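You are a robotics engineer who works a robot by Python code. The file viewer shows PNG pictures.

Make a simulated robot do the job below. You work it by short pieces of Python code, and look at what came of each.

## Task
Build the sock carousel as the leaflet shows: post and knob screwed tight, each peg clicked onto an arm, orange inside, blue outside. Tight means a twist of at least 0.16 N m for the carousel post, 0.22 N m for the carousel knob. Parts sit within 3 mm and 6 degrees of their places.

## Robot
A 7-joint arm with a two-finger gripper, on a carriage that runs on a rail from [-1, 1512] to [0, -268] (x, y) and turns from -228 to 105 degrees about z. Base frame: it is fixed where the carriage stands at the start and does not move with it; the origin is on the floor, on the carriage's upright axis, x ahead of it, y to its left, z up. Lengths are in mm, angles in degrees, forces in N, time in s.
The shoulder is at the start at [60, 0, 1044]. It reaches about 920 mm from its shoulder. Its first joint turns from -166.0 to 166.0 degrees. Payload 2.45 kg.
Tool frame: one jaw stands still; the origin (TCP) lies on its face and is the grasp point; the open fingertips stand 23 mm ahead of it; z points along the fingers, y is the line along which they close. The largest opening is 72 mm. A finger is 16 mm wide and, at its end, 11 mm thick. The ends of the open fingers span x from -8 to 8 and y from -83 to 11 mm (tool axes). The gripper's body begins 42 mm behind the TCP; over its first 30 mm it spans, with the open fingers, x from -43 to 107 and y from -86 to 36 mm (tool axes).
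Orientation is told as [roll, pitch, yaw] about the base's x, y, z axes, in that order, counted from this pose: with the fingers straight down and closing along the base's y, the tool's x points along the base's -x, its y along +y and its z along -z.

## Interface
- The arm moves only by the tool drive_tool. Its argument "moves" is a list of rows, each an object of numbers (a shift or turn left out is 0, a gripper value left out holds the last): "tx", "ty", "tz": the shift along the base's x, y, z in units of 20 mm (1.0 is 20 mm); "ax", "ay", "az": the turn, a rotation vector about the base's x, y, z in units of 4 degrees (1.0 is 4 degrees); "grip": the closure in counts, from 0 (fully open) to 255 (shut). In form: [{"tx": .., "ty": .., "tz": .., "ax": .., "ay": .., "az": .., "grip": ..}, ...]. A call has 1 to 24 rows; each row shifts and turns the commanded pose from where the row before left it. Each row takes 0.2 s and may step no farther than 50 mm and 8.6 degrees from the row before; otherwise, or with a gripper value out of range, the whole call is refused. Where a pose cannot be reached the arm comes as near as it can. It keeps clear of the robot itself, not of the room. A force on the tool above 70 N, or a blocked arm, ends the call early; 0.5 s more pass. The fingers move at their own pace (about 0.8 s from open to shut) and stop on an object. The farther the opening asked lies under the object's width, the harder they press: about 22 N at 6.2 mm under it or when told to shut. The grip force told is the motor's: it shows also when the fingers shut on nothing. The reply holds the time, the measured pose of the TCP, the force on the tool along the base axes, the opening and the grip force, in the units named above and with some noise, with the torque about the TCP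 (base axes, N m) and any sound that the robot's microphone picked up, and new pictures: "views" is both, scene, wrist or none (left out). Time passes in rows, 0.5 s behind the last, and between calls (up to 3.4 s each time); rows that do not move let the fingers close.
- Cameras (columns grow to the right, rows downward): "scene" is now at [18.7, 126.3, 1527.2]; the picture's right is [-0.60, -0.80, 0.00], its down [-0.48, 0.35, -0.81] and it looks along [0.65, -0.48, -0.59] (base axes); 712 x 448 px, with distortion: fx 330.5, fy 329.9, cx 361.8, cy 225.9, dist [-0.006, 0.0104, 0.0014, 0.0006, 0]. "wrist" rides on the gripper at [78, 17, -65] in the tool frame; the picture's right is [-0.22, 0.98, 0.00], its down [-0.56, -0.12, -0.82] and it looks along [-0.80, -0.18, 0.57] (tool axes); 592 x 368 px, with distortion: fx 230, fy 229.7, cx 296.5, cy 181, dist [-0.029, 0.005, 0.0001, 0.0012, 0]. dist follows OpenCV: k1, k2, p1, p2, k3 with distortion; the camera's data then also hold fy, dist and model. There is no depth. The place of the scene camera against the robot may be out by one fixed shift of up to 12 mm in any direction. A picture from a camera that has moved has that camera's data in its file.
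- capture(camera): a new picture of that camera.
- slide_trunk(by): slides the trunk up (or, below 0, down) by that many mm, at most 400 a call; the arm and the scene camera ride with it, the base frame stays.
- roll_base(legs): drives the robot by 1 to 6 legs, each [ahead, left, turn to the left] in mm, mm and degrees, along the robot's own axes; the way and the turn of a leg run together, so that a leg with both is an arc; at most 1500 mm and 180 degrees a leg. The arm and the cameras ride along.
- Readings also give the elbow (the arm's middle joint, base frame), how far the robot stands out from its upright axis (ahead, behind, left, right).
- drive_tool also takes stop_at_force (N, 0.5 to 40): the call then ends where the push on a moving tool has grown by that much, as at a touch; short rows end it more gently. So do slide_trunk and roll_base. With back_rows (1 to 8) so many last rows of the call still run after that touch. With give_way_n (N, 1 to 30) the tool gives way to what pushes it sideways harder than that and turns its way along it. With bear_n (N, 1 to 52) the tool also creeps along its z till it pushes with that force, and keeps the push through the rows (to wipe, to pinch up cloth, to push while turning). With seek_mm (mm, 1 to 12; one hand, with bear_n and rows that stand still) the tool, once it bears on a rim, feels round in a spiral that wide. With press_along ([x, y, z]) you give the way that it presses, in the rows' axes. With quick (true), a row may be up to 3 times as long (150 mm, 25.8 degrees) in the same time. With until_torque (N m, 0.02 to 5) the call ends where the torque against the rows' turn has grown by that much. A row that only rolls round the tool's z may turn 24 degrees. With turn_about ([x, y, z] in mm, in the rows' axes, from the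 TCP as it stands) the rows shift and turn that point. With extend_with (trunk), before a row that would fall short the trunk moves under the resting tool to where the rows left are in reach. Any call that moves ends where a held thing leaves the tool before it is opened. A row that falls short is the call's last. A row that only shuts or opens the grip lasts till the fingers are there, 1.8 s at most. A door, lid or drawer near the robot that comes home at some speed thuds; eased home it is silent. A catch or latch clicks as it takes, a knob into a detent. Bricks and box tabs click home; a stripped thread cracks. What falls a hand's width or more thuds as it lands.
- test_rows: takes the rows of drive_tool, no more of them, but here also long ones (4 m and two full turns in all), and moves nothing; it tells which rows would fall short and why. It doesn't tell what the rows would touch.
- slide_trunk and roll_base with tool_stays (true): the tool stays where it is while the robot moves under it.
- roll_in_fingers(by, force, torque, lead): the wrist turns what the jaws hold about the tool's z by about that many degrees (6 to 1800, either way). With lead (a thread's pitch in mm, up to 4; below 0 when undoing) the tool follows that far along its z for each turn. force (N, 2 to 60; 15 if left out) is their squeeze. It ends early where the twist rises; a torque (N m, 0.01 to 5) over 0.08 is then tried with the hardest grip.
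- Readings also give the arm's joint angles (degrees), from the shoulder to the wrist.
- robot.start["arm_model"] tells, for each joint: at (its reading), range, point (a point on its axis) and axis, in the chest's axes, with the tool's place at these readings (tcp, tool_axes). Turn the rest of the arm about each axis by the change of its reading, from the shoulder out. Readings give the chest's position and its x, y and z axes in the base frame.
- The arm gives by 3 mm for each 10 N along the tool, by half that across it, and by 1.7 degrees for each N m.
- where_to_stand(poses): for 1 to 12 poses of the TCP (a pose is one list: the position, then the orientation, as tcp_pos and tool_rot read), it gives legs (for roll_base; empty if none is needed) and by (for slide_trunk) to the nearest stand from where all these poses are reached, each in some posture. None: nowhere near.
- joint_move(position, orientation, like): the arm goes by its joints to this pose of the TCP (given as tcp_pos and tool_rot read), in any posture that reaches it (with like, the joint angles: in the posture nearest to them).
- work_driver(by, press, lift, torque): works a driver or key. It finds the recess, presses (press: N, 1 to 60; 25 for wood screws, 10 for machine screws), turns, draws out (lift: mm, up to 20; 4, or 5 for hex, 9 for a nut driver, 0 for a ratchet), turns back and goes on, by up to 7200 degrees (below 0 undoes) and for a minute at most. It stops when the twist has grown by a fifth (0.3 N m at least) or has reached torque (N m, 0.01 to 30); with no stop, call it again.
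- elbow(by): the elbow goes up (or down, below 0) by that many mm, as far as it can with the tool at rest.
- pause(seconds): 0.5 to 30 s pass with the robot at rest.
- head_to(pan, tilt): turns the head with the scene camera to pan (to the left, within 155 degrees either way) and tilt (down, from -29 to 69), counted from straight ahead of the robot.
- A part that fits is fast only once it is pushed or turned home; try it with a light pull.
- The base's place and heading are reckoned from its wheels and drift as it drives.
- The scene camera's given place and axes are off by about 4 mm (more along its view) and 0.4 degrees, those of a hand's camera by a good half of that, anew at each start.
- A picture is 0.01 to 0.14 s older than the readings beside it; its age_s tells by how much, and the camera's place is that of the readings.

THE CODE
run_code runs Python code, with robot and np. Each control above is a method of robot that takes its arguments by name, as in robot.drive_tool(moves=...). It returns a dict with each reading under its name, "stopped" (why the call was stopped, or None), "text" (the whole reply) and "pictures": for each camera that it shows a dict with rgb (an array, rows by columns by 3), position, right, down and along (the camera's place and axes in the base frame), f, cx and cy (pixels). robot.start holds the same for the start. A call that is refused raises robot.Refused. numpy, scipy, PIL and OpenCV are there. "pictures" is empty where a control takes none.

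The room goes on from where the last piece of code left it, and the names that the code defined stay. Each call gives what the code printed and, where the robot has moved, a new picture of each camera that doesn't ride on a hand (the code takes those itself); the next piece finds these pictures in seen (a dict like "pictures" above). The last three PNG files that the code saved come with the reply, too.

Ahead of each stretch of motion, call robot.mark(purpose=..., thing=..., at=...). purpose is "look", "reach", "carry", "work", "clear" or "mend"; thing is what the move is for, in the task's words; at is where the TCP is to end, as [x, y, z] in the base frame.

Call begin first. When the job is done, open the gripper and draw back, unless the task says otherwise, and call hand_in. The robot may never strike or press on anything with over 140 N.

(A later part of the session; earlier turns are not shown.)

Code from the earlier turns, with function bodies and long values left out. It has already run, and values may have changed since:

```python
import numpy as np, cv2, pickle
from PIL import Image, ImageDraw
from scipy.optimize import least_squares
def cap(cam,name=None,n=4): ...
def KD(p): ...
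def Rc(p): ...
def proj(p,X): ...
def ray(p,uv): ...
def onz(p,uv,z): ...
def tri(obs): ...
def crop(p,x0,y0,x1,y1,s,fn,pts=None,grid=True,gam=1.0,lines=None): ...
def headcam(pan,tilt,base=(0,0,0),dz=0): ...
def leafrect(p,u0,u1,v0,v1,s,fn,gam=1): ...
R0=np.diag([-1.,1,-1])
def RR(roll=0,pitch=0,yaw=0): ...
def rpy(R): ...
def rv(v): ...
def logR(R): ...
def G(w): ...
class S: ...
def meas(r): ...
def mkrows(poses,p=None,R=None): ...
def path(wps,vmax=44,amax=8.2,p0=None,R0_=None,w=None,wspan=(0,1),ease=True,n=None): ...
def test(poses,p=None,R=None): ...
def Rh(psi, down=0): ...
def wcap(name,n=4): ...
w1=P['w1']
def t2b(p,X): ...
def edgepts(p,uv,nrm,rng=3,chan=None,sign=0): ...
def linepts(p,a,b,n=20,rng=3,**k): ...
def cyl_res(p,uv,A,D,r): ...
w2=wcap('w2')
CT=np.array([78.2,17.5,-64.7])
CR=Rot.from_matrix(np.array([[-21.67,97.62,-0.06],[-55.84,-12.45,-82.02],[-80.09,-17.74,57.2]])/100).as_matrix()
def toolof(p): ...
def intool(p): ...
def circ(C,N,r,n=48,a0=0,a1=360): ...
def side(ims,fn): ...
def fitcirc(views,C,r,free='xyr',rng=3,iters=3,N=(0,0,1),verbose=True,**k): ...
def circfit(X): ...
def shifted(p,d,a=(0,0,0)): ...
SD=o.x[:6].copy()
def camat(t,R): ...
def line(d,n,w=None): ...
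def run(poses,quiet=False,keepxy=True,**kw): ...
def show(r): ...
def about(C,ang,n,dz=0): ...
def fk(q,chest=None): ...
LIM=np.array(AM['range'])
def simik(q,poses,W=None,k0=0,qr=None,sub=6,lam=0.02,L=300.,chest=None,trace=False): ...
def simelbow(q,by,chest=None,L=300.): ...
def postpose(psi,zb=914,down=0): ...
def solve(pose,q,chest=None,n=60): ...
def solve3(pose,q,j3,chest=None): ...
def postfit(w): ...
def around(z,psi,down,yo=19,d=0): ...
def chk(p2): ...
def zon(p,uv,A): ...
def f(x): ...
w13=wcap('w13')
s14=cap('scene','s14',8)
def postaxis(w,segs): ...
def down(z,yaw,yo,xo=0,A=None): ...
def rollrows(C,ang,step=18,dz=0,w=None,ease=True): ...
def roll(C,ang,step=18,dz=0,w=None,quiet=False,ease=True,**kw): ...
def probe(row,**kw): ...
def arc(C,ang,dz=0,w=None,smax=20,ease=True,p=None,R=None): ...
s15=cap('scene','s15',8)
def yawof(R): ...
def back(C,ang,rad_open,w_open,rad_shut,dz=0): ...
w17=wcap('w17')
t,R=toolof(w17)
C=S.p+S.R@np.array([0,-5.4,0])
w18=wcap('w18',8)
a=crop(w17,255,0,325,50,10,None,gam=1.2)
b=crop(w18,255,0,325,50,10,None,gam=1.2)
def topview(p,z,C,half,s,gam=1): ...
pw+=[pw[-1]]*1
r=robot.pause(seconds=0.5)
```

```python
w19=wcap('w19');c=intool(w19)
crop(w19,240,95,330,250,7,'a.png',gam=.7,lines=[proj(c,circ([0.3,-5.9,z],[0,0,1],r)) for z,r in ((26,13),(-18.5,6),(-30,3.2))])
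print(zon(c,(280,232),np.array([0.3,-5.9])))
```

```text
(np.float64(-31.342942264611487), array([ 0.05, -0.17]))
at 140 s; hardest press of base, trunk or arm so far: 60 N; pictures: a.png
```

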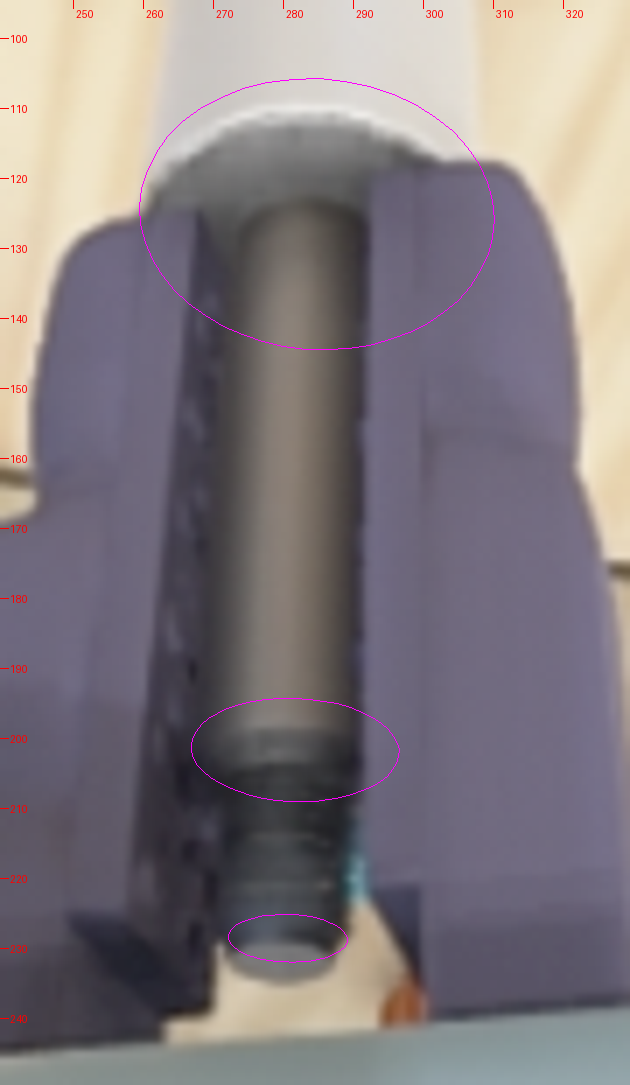

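```python
C=S.p+S.R@np.array([0,-5.7,0]);R=S.R;y=R[:,1]
ps=[(S.p,R,32),(C+y*14.5+[0,0,0.5],R),(C+y*14.5+[0,0,-5],R),(C+y*14.0+[0,0,-8.8],R),(C+y*12.6+[0,0,-8.8],R),(C+y*12.6+[0,0,-8.8],R,0)]
ps+=[ps[-1][:2]]*2
r=run(ps);print(np.array(r['mean force'])@S.R)
if abs(r['mean force'][2])<8 and r['grip_width']>22:
  for k in range(6):
    pw=arc(C,-6,ease=False);pw+=[pw[-1]]
    r=run(pw,quiet=True);print(r['tool_rot'],r['torque'],r['force'],r['grip_width'],r['stopped'],[l for l in r['text'].split('\n') if 'sound' in l or 'heard' in l])
    if r['torque'][2]>0.23: break
w20=wcap('w20');crop(w20,150,0,400,260,3,'a.png',gam=.8)
```

```text
clock 143.5 | tcp_po [548.5, -82.6, 1074.9] | tool_r [0.1, -0.4, -62.7] | force [1.1, 1.9, -0.9] | torque [0.04, -0.08, 0.0] | grip_w 24.9 | grip_f 21.6 | joint  [-62.5, 34.5, -18.3, 93.7, -4.7, 62.8, 58.7]
   > mean force: [0.75, 2.08, 0.18]
   > joints allow a turn about the tool's z of: [210.0, -270.0]
   > hardest press of base, trunk or arm so far: 60 N
   > stops so far: 1
   err [ 0.09 -0.48 -0.21] [-0.07 -0.22  0.36]
[ 1.51  1.61 -0.19]
[0.1, -0.4, -68.2] [0.01, 0.01, 0.24] [1.7, 1.3, 0.5] 24.9 None []
at 144 s; hardest press of base, trunk or arm so far: 60 N; pictures: scene, a.png
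```

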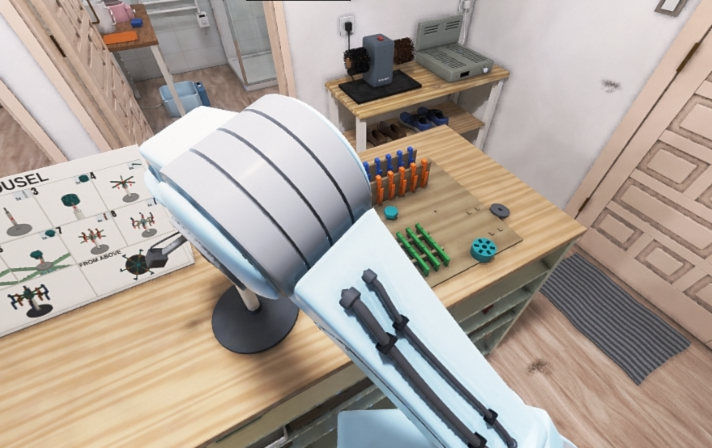

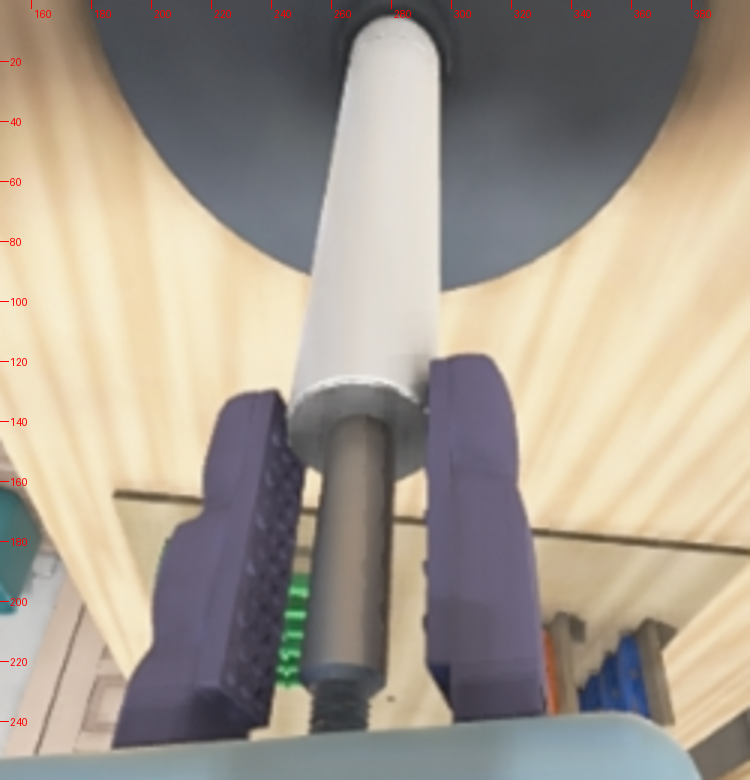

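```python
pw=arc(C,-4,ease=False);pw+=[pw[-1]]
r=run(pw)
r=robot.pause(seconds=0.5);show(r);S.last=r
s16=cap('scene','s16',8)
a=crop(s15,205,265,305,360,7,None,gam=.6);b=crop(s16,205,265,305,360,7,None,gam=.6);side([a,b],'a.png')
```

```text
clock 144.5 | tcp_po [549.6, -83.6, 1075.2] | tool_r [0.1, -0.3, -72.2] | force [0.5, 1.2, 0.3] | torque [0.04, -0.01, 0.27] | grip_w 25.0 | grip_f 22.4 | joint  [-64.0, 34.8, -20.8, 93.7, -3.0, 63.2, 66.3]
   > joints allow a turn about the tool's z of: [200.0, -280.0]
   > hardest press of base, trunk or arm so far: 60 N
   > stops so far: 1
   err [0.37 0.55 0.09] [-0.01 -0.17  0.86]
clock 145.0 | tcp_po [549.5, -83.6, 1075.2] | tool_r [0.2, -0.3, -72.3] | force [0.7, 1.2, -0.5] | torque [0.05, 0.02, 0.23] | grip_w 24.9 | grip_f 22.1 | joint  [-64.0, 34.8, -20.8, 93.7, -3.0, 63.2, 66.3]
   > mean force: [0.83, 1.05, 0.03]
   > hardest press of base, trunk or arm so far: 60 N
   > stops so far: 1
at 145 s; hardest press of base, trunk or arm so far: 60 N; pictures: scene, a.png
```

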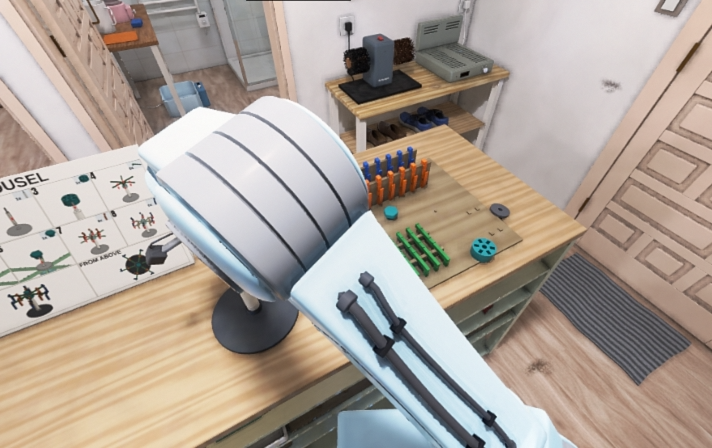

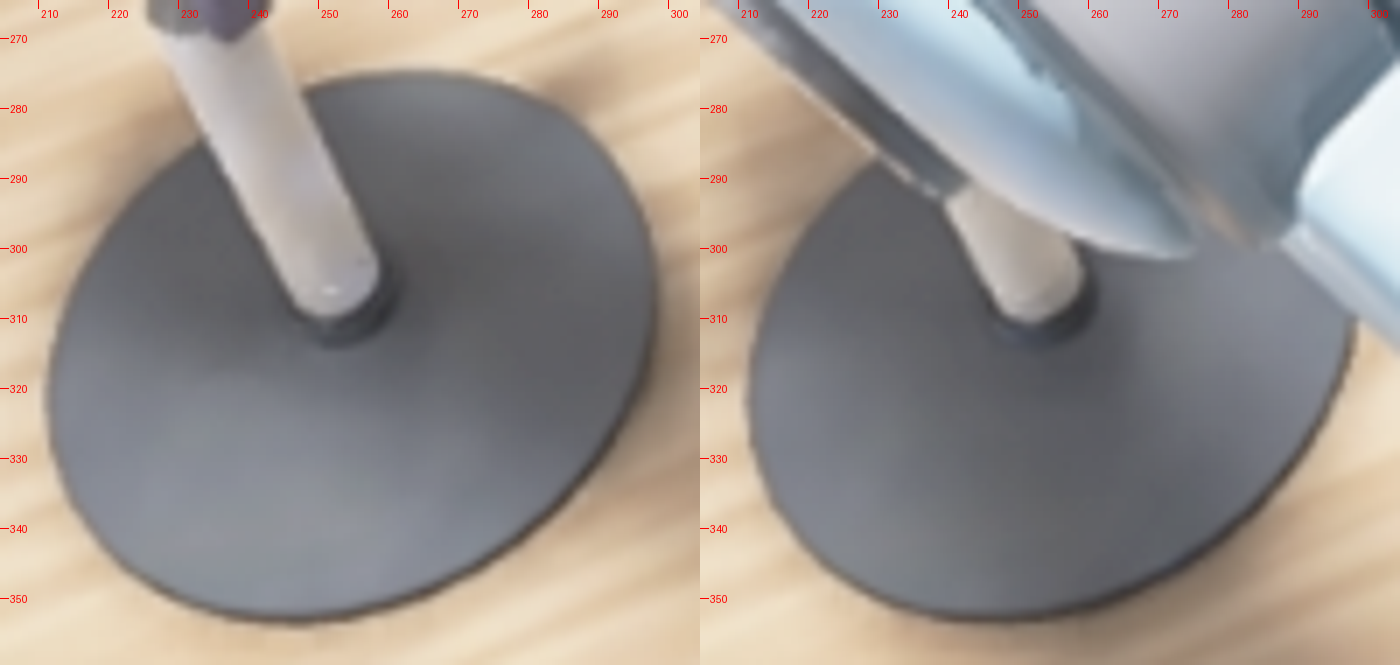

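```python
sc=lambda p:shifted(p,SD[:3],SD[3:])
crop(s14,335,135,535,310,7,'a.png')
crop(w13,235,150,450,275,7,'b.png',gam=.8)
x,e=fitcirc([(w1,[(-130,40)]),(w2,[(-130,30)])],[403.1,-638.4,914.2],29,free='xyzr',rng=3)
```

```text
{'x': 403.25, 'y': -638.47, 'z': 914.26, 'r': 28.42} rms 0.16 67
at 145 s; hardest press of base, trunk or arm so far: 60 N; pictures: a.png, b.png
```

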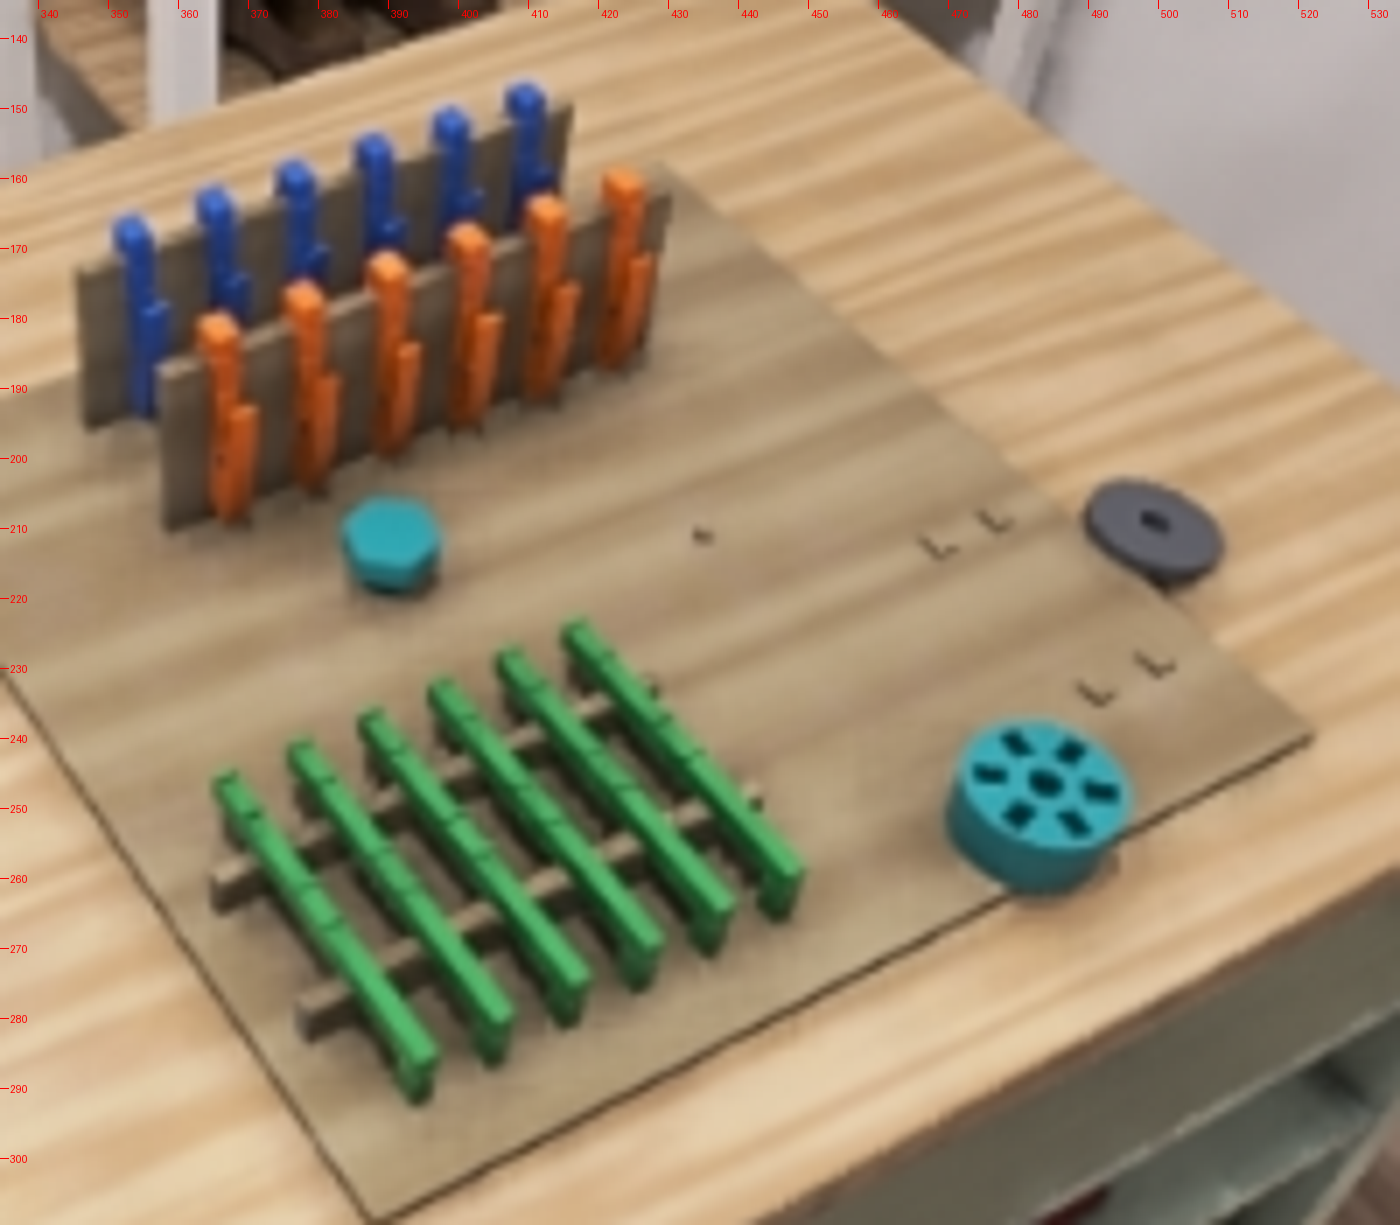

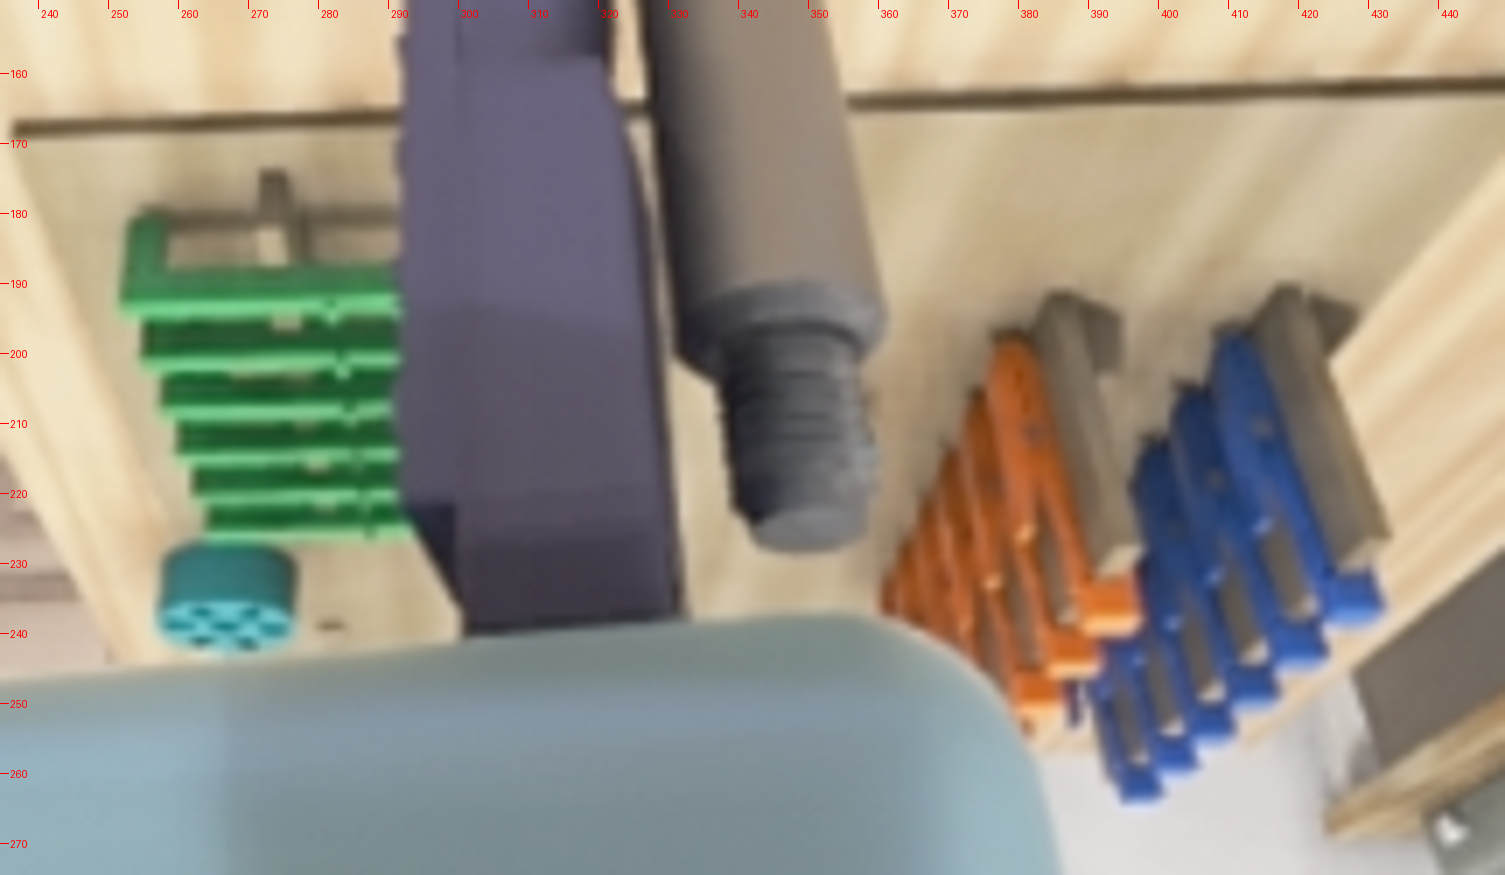

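```python
q14=sc(s14)
for k,a,b in [('hub',(483.8,246.2),(267,238.5)),('o0',(365.5,180.7),(393.5,238.7)),('b0',(353.2,166.5),(427.8,237.6)),('b5',(409.2,147.6),(397.5,263.2)),('arm0root',(395.3,285.5),(251.8,193.8)),('matNL',(388,309),(236.5,168.3))]:
    X,e=tri([(q14,a),(w13,b)]);print(k,X,np.ravel(e))
print('hub',onz(q14,[(483.8,246.2)],914.3),'washer',onz(q14,[(499.5,208.8)],893.8),'knob',onz(q14,[(390.3,210.3)],910))
sl=onz(q14,[(479.7,240.5),(487.4,241.7),(491.8,247.6),(488.1,252),(480.1,250.8),(475.8,245)],914.3);hc=sl.mean(0);print(hc,np.linalg.norm(sl-hc,axis=1),np.degrees(np.arctan2(*(sl-hc)[:,1::-1].T)))
print(onz(q14,[(365.5,180.7),(423.3,160),(353.2,166.5),(409.2,147.6)],985))
print(onz(q14,[(395.3,285.5),(366.8,245.3),(447.8,259),(416.3,223.8)],915))
```

```text
hub [ 414.93 -638.41  911.1 ] [0.02 0.34 0.23 0.22]
o0 [ 698.81 -460.5   985.72] [0.12 0.32 0.43 0.33]
b0 [ 767.71 -460.55  985.54] [0.22 0.45 0.7  0.47]
b5 [ 768.44 -648.68  984.34] [0.2  0.48 0.54 0.42]
arm0root [ 422.65 -381.07  920.36] [ 0.   -0.12 -0.08 -0.09]
matNL [ 396.65 -348.09  884.12] [-0.03  0.08  0.08  0.08]
hub [ 414.33 -636.62  914.3 ] washer [ 504.63 -787.09  893.8 ] knob [ 635.93 -503.67  910.  ]
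[ 414.28 -636.58  914.3 ] [19.25 19.22 19.16 19.   19.12 19.31] [ -11.62  -70.04 -132.05  169.45  109.67   49.53]
[[ 700.95 -461.32  985.  ]
 [ 700.52 -649.53  985.  ]
 [ 770.53 -461.34  985.  ]
 [ 770.09 -649.01  985.  ]]
[[ 425.05 -383.08  915.  ]
 [ 556.52 -384.23  915.  ]
 [ 426.14 -533.09  915.  ]
 [ 556.52 -533.67  915.  ]]
at 145 s; hardest press of base, trunk or arm so far: 60 N; pictures: none, as the robot has not moved
```

```python
def check(ps,minz=1200):
    o=simik(S.last['joint angles'],ps,sub=3);m=np.minimum(o[:,:7]-LIM[:,0],LIM[:,1]-o[:,:7]).min(0)
    print('rows',len(ps),'end q',o[-1,:7].round(0),'| margins',m.round(0),'| min|j6|',np.abs(o[:,5]).min().round(0),'| elbow z',o[:,9].min().round(0),'| err',o[:,10].max().round(1))
    return o[:,9].min()>minz and np.abs(o[:,5]).min()>20 and o[:,10].max()<1
POST=np.array([537.3,-87.8]);ZW=1060.0
HUB=np.array([414.5,-637.0]);y=S.R[:,1]
ps=[(S.p,S.R,40)]
ps+=path([(S.p+y*4+[0,0,20],S.R),(S.p+y*4+[0,-5,75],S.R),([470,-400,1110],RR(0,0,-52)),down(965,-41,34,A=HUB)],w=72,wspan=(.2,.8))
if check(ps):
    robot.mark(purpose='reach',thing='carousel hub',at=down(918,-41,29,A=HUB)[0].round().tolist())
    r=run(ps);print(r['elbow'])
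    w21=wcap('w21');crop(w21,0,0,592,368,2,'a.png')
```

```text
rows 18 end q [  1.  40. -16. 107.   7.  41. -25.] | margins [100.  78. 123.  34. 154.  89. 105.] | min|j6| 41.0 | elbow z 1389.0 | err 0.0
clock 149.3 | tcp_po [438.3, -612.0, 963.9] | tool_r [0.3, 0.1, -41.2] | force [1.1, -0.4, -0.8] | torque [-0.01, 0.04, -0.03] | grip_w 71.6 | grip_f 0.1 | joint  [1.7, 40.5, -15.4, 106.5, 7.2, 41.3, -25.0]
   > joints allow a turn about the tool's z of: [300.0, -200.0]
   > hardest press of base, trunk or arm so far: 60 N
   > stops so far: 1
   err [ 1.49 -0.66 -1.1 ] [ 0.29 -0.12 -0.2 ]
[305.0, -442.8, 1389.4]
at 149 s; hardest press of base, trunk or arm so far: 60 N; pictures: scene, a.png
```

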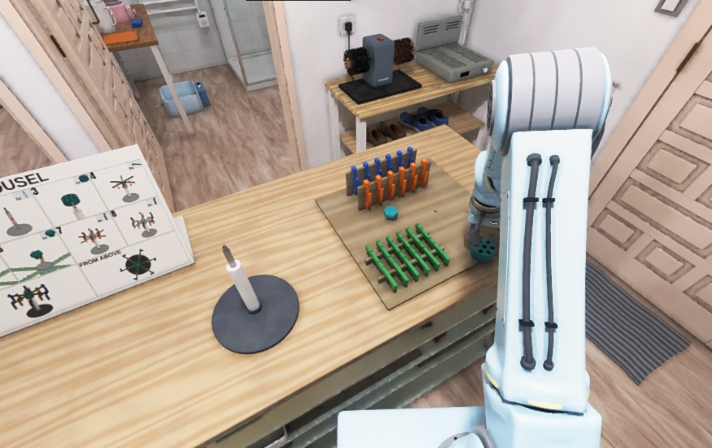

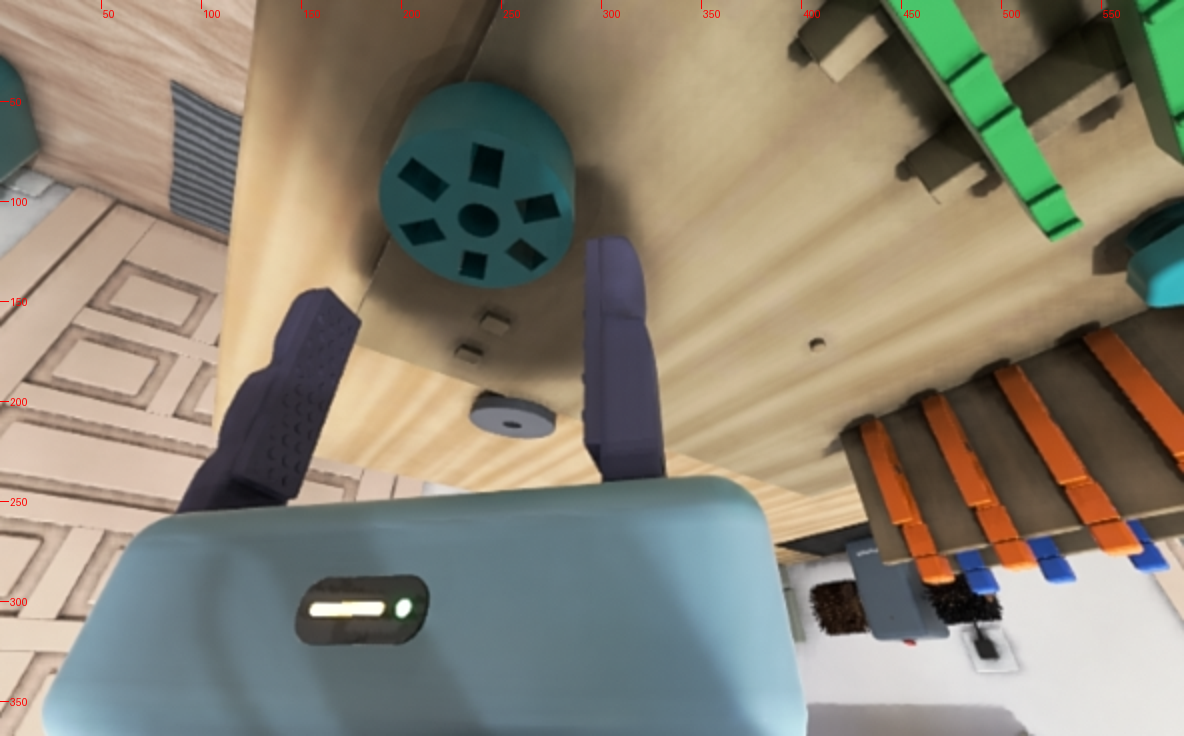

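```python
crop(w21,180,30,300,150,9,'a.png',gam=.6)
for z in (911,913,915):
    x,e=fitcirc([(w21,[(-140,50)])],[414.5,-637,z],28.4,free='xyr',rng=4)
    print(onz(w21,[(239.3,109.8)],z))
topview(w21,913,[414.5,-637],35,14,.6).save('b.png')
crop(w21,220,185,290,230,12,'c.png',gam=.8)
```

```text
{'x': 415.64, 'y': -637.74, 'z': 911.0, 'r': 28.37} rms 1.02 32
[ 416.72 -641.84  911.  ]
{'x': 415.88, 'y': -640.19, 'z': 913.0, 'r': 29.16} rms 0.28 48
[ 416.29 -640.26  913.  ]
{'x': 415.48, 'y': -638.64, 'z': 915.0, 'r': 28.63} rms 0.27 48
[ 415.86 -638.68  915.  ]
at 149 s; hardest press of base, trunk or arm so far: 60 N; pictures: a.png, b.png, c.png
```

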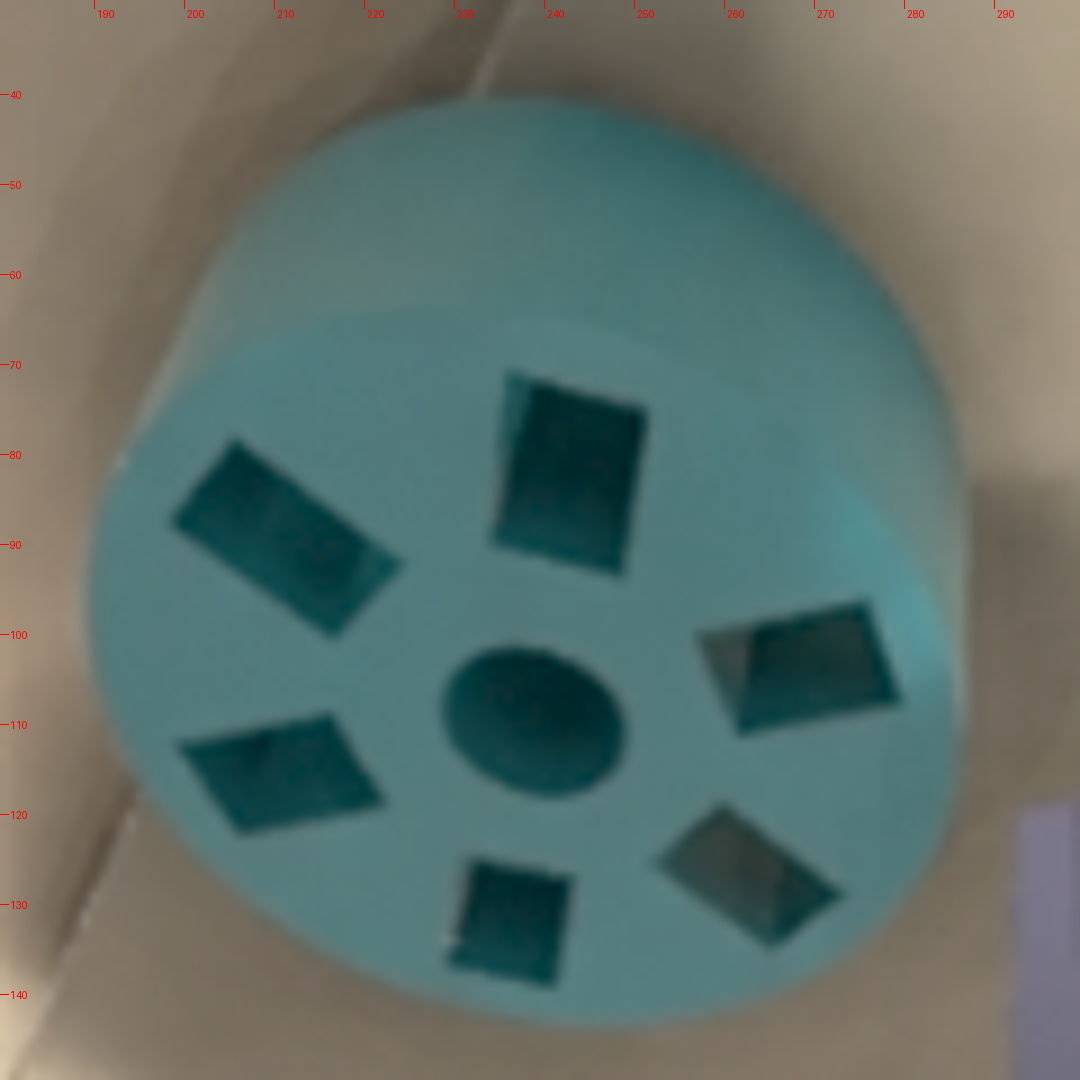

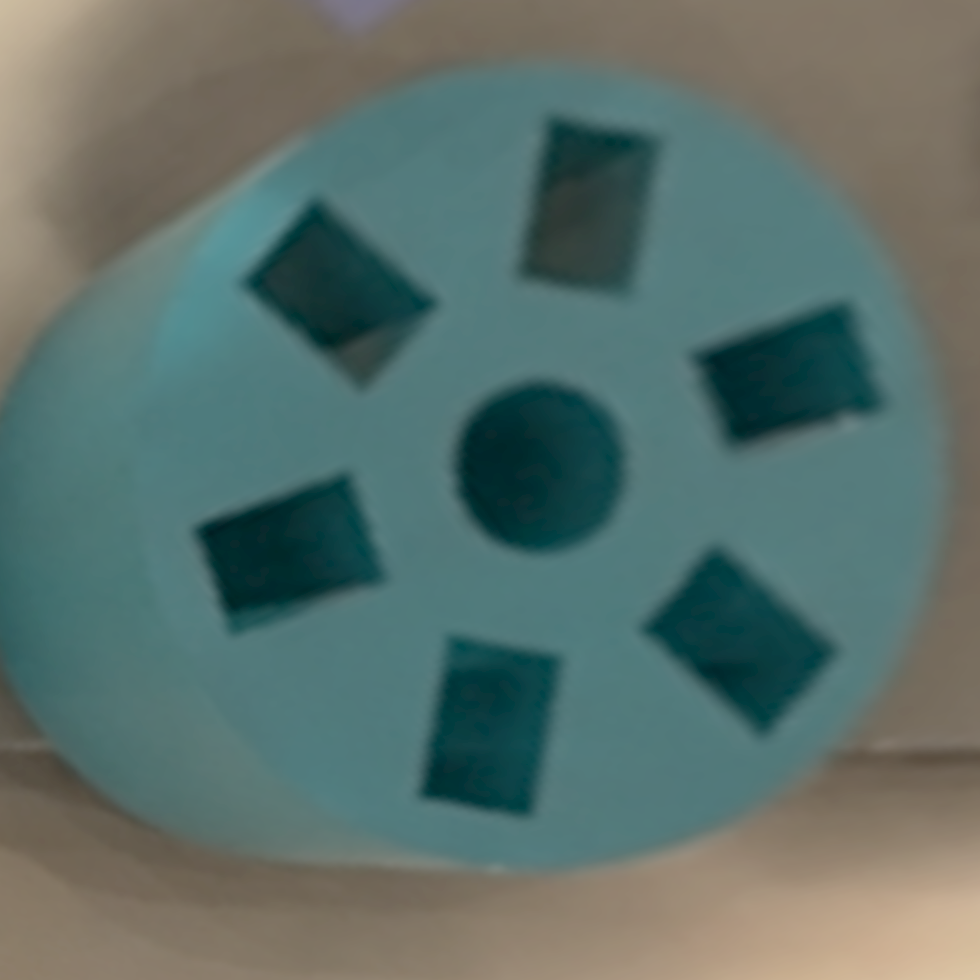

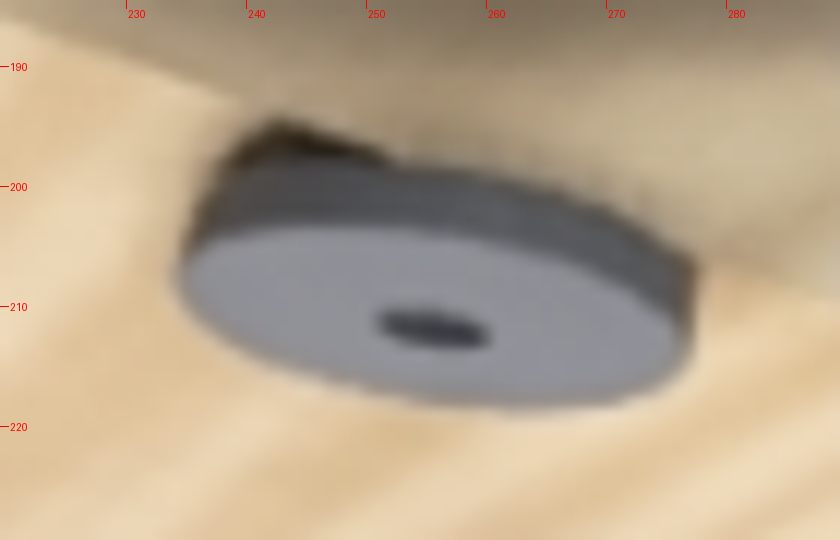

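```python
def hubmodel(x,y,z,yaw,rs=19.0,a=5.9,b=4.1,rb=6.15,ro=28.5,slots=range(6),rim=()):
    Pn=[];Tn=[];tag=[]
    for k in slots:
        f=np.radians(yaw+60*k);u=np.array([np.cos(f),np.sin(f),0]);v=np.array([-np.sin(f),np.cos(f),0]);c=np.array([x,y,z])+rs*u
        for s in(-1,1):
            for t in(-.6,-.3,0,.3,.6): Pn.append(c+s*b*v+t*a*u);Tn.append(u*s);tag.append(k)
            for t in(-.5,0,.5): Pn.append(c+s*a*u+t*b*v);Tn.append(-v*s);tag.append(k)
    for r_,angs,tg in ((rb,np.arange(0,360,20) if rb else [],6),(ro,rim,7)):
        for f in np.radians(angs):
            Pn.append(np.array([x+r_*np.cos(f),y+r_*np.sin(f),z]));Tn.append(np.array([np.sin(f),-np.cos(f),0]));tag.append(tg)
    return np.array(Pn),np.array(Tn),np.array(tag)
def fitmodel(views,model,x0,free,rng=(3,1.5,1.2),fs=.25,minstr=3,verbose=True,prior=None,**ek):
    """views: list of (pic,kwargs,mask fn or None); model(**x,**kwargs)->points,tangents"""
    x=dict(x0)
    for rg in rng:
        data=[]
        for p,kw,mask in views:
            Pn,Tn=model(**x,**kw)[:2];uv=proj(p,Pn);d=proj(p,Pn+Tn*.2)-uv;nr=np.c_[d[:,1],-d[:,0]];nr/=np.linalg.norm(nr,axis=1)[:,None]
            e,s=edgepts(p,uv,nr,rg,**ek);ok=(s>minstr)&(uv[:,0]>2)&(uv[:,1]>2)&(uv[:,0]<p['rgb'].shape[1]-3)&(uv[:,1]<p['rgb'].shape[0]-3)
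            if mask is not None: ok&=mask(uv,Pn)
            data.append((p,kw,ok,e[ok],nr[ok]))
        def f(v):
            y=dict(x);y.update(zip(free,v));res=[((proj(p,model(**y,**kw)[0][ok])-e)*nr).sum(1) for p,kw,ok,e,nr in data if ok.any()]
            if prior: res.append(np.array([(y[k]-m)/s*fs for k,(m,s) in prior.items()]))
            return np.concatenate(res)
        o=least_squares(f,[x[k] for k in free],loss='cauchy',f_scale=fs);x.update(zip(free,o.x))
    if verbose: print({k:round(float(x[k]),2) for k in free},'med',np.median(np.abs(o.fun)).round(2),'n',len(o.fun))
    return x,[d[3] for d in data]
hx,e=fitmodel([(w21,dict(rim=np.arange(-140,50,8)),None)],hubmodel,dict(x=415.8,y=-638.9,z=914.5,yaw=-10,rs=19,a=5.9,b=4.1,rb=6.1,ro=28.5),['x','y','yaw','rs','a','b','rb','ro'])
t,R=toolof(w21);h=(np.array([hx['x'],hx['y'],914.5])-t)@R;print(h)
d=R@(h-np.array([0,-29.3,3.5]));Rg=rv(logR(RR(0,0,yawof(R))@R.T))@S.R
ps=path([(S.p+d*[.7,.7,.45],Rg),(S.p+d,Rg)],vmax=22);ps+=[(ps[-1][0],Rg,0)]+[ps[-1][:2]]*2
r=run(ps);print(np.array(r['mean force'])@S.R)
w22=wcap('w22');crop(w22,150,60,350,260,5,'a.png',gam=.6)
```

```text
{'x': 415.86, 'y': -639.34, 'yaw': -10.78, 'rs': 18.64, 'a': 5.83, 'b': 4.08, 'rb': 6.08, 'ro': 28.51} med 0.04 n 138
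[ -0.73 -35.47  49.27]
clock 151.6 | tcp_po [434.0, -616.3, 919.1] | tool_r [0.1, -0.4, -40.7] | force [-1.5, -1.4, -0.3] | torque [-0.02, 0.02, 0.02] | grip_w 56.9 | grip_f 22.4 | joint  [3.9, 45.2, -13.1, 107.3, 10.6, 34.0, -25.2]
   > mean force: [0.14, -0.41, 0.31]
   > joints allow a turn about the tool's z of: [300.0, -200.0]
   > hardest press of base, trunk or arm so far: 60 N
   > stops so far: 1
   err [ 0.76 -0.18 -0.1 ] [ 0.25 -0.29  0.3 ]
[-0.38 -0.22 -0.31]
at 152 s; hardest press of base, trunk or arm so far: 60 N; pictures: scene, a.png
```

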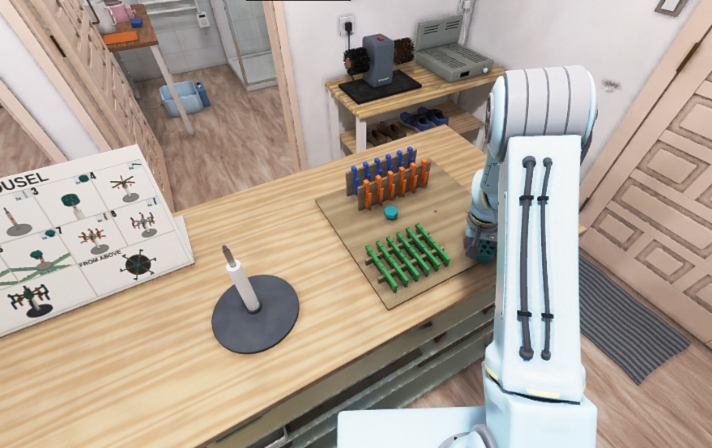

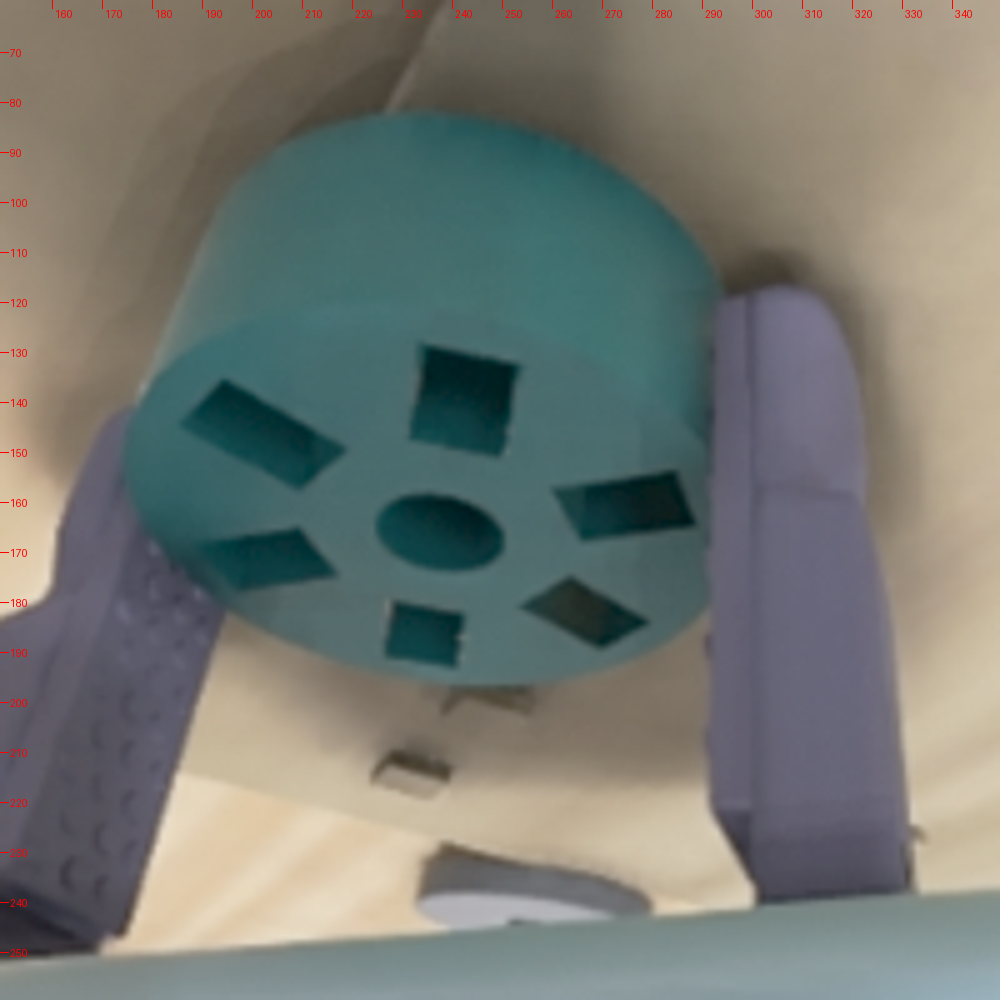

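```python
HD=dict(rs=18.96,a=5.93,b=4.15,rb=6.19,ro=29.0)
def frame(p,t,R):
    """picture with its camera given in the frame (t,R)"""
    q=dict(p);q['position']=(np.array(p['position'])-t)@R;q['right'],q['down'],q['along']=Rc(p)@R;return q
def uptool(p):  # tool frame flipped so that z is up: axes = (-x, y, -z) of the tool
    return frame(intool(p),np.zeros(3),R0)
def hubtilt(x,y,z,yaw,ax=0,ay=0,**k):
    Pn,Tn,tag=hubmodel(0,0,0,yaw,**k);M=rv([ax,ay,0]);return Pn@M.T+[x,y,z],Tn@M.T
u22=uptool(w22)
hin,e=fitmodel([(u22,dict(rim=np.arange(-40,50,5)),None)],hubtilt,dict(x=0,y=-29,z=-5,yaw=30,ax=0,ay=0,**HD),['x','y','z','yaw'],rng=(4,2,1.2))
hin2,e=fitmodel([(u22,dict(rim=np.arange(-40,50,5)),None)],hubtilt,hin,['x','y','z','yaw','ax','ay'])
hx,e=fitmodel([(w21,dict(rim=np.arange(-140,50,8)),None)],hubtilt,dict(x=416.2,y=-640.9,z=912.5,yaw=-10.8,ax=0,ay=0,**HD),['x','y','z','yaw'])
hx,e=fitmodel([(w21,dict(rim=np.arange(-140,50,8)),None)],hubtilt,hx,['x','y','z','yaw','ax','ay'])
t,R=toolof(w22);print(t+R@R0@[hin['x'],hin['y'],hin['z']])
for w in (w1,w2): hx,e=fitmodel([(w,dict(rim=np.arange(-130,30,8)),lambda uv,P:uv[:,0]>(214 if w is w1 else 203))],hubtilt,dict(x=403.1,y=-638.4,z=914,yaw=-12,ax=0,ay=0,**HD),['x','y','z','yaw'])
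```

```text
{'x': 2.14, 'y': -30.03, 'z': -5.95, 'yaw': 30.05} med 0.08 n 131
{'x': 1.77, 'y': -29.81, 'z': -5.61, 'yaw': 29.85, 'ax': -0.11, 'ay': 0.39} med 0.06 n 131
{'x': 416.28, 'y': -640.9, 'z': 912.53, 'yaw': -10.78} med 0.04 n 138
{'x': 416.27, 'y': -640.85, 'z': 912.59, 'yaw': -10.87, 'ax': 0.01, 'ay': 0.24} med 0.04 n 138
[ 416.25 -641.62  912.02]
{'x': 399.88, 'y': -636.13, 'z': 911.37, 'yaw': -11.01} med 0.13 n 99
{'x': 399.32, 'y': -635.93, 'z': 912.14, 'yaw': -11.12} med 0.13 n 106
at 152 s; hardest press of base, trunk or arm so far: 60 N; pictures: none, as the robot has not moved
```

```python
CB=np.array([2.3,1.45,-1.6])
def fixw(p):
    q=dict(p);t,R=toolof(p);q['position']=np.array(p['position'])+R@CB;q['t']=t;q['R']=R;return q
def intool(p):
    q=dict(p);q['position']=CT+CB;q['right'],q['down'],q['along']=CR;return q
POST=np.array([537.3,-87.6])
HIN=np.array([0.15,-28.55,4.35])
tg=(np.r_[POST,1165]-RR()@(HIN*[1,1,0]),RR())
ps=path([(S.p+[2,6,70],S.R),([490,-330,1140],RR(0,0,-15)),(tg[0]+[-8,-60,5],RR(0,0,-2)),tg])
if check(ps):
    robot.mark(purpose='carry',thing='carousel hub',at=[537,-59,1092])
    r=run(ps);print(r['elbow'])
    w23=wcap('w23');crop(w23,150,0,400,260,4,'a.png',gam=.8)
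```

```text
rows 17 end q [-54.  28.  -1.  86. -21.  78.   3.] | margins [110.  75. 130.  36. 143.  86. 146.] | min|j6| 37.0 | elbow z 1376.0 | err 0.0
clock 154.1 | tcp_po [480.5, -375.9, 1126.7] | tool_r [0.0, -0.1, -18.6] | force [-0.2, 1.0, 0.2] | torque [-0.05, 0.03, -0.03] | grip_w 0.1 | grip_f 16.1 | joint  [-26.1, 17.6, -12.7, 111.1, -11.3, 60.5, -14.0]
   > joints allow a turn about the tool's z of: [310.0, -200.0]
   > hardest press of base, trunk or arm so far: 60 N
   > stops so far: 1
   > stopped in row 11: the held thing left the tool; the commanded pose is now the measured one
   err [0. 0. 0.] [0. 0. 0.]
[213.3, -303.4, 1479.4]
at 154 s; hardest press of base, trunk or arm so far: 60 N; pictures: scene, a.png
```

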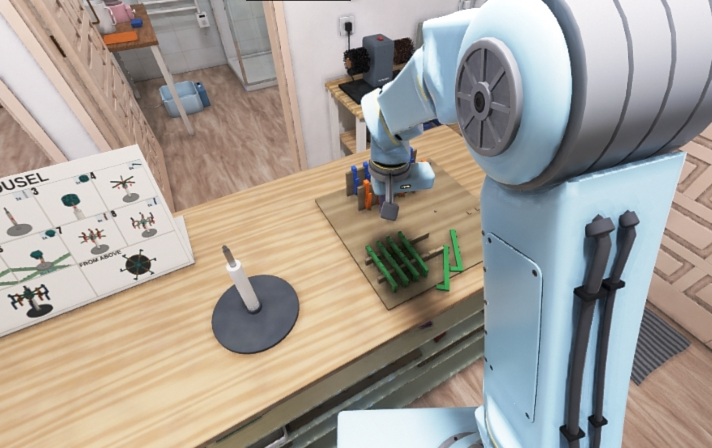

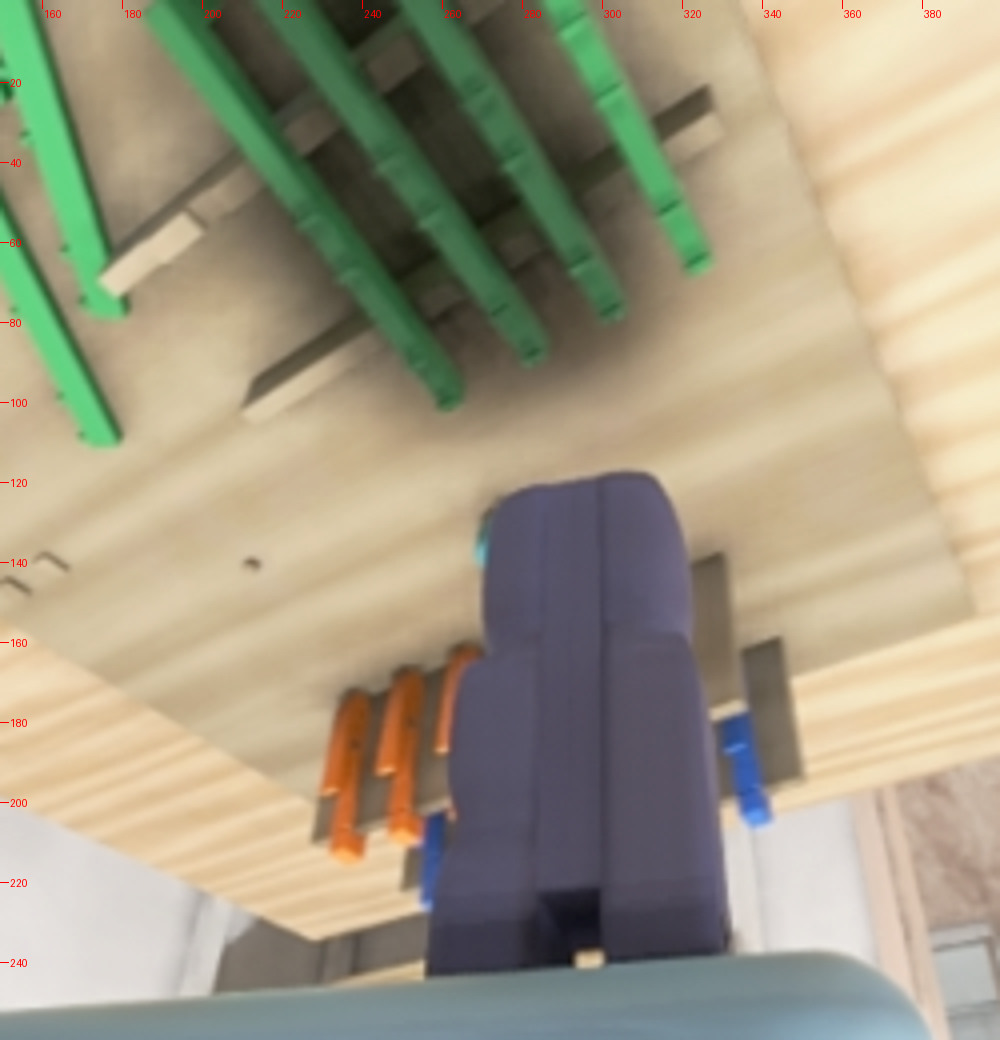

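```python
print(S.last['text'])
crop(w23,0,0,592,368,2,'a.png',gam=.8)
s17=cap('scene','s17',8);crop(s17,330,190,530,340,7,'b.png')
print(np.array([np.r_[q[0],rpy(q[1])] for q in ps]).round(0))
```

```text
clock: 154.1
tcp_pos: [480.5, -375.9, 1126.7]
tool_rot: [0.0, -0.1, -18.6]
force: [-0.2, 1.0, 0.2]
torque: [-0.05, 0.03, -0.03]
grip_width: 0.1
grip_force: 16.1
joint angles: [-26.1, 17.6, -12.7, 111.1, -11.3, 60.5, -14.0]
elbow: [213.3, -303.4, 1479.4]
joints allow a turn about the tool's z of: [310.0, -200.0]
trunk travel left (down, up): [-587.0, 3.0]
robot x, y, heading: [-0.3, -263.3, -27.1]
stands out: [533.0, 1015.0, 1823.0, 245.0]
chest position: [-2.5, -263.5, 1104.6]
chest axes: [[0.8899, -0.4561, 0.0008], [0.4561, 0.8899, -0.0011], [-0.0002, 0.0013, 1.0]]
head pan, tilt: [-2.1, 47.9]
hardest press of base, trunk or arm so far: 60 N
stops so far: 1
stopped in row 11: the held thing left the tool; the commanded pose is now the measured one
[[ 433. -616.  941.   -0.   -0.  -41.]
 [ 435. -611.  983.   -0.   -0.  -41.]
 [ 439. -594. 1021.   -0.   -0.  -37.]
 [ 445. -563. 1050.   -0.   -0.  -33.]
 [ 452. -527. 1072.   -0.   -0.  -30.]
 [ 460. -489. 1090.   -0.   -0.  -27.]
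 [ 467. -450. 1105.   -0.   -0.  -24.]
 [ 475. -410. 1118.   -0.   -0.  -21.]
 [ 482. -370. 1130.   -0.   -0.  -18.]
 [ 490. -329. 1140.    0.    0.  -15.]
 [ 498. -288. 1149.    0.    0.  -12.]
 [ 506. -247. 1157.    0.    0.  -10.]
 [ 514. -206. 1164.    0.    0.   -7.]
 [ 522. -164. 1168.    0.    0.   -5.]
 [ 529. -122. 1170.    0.    0.   -2.]
 [ 535.  -80. 1168.    0.    0.   -1.]
 [ 537.  -59. 1165.    0.    0.    0.]]
at 158 s; hardest press of base, trunk or arm so far: 60 N; pictures: a.png, b.png
```

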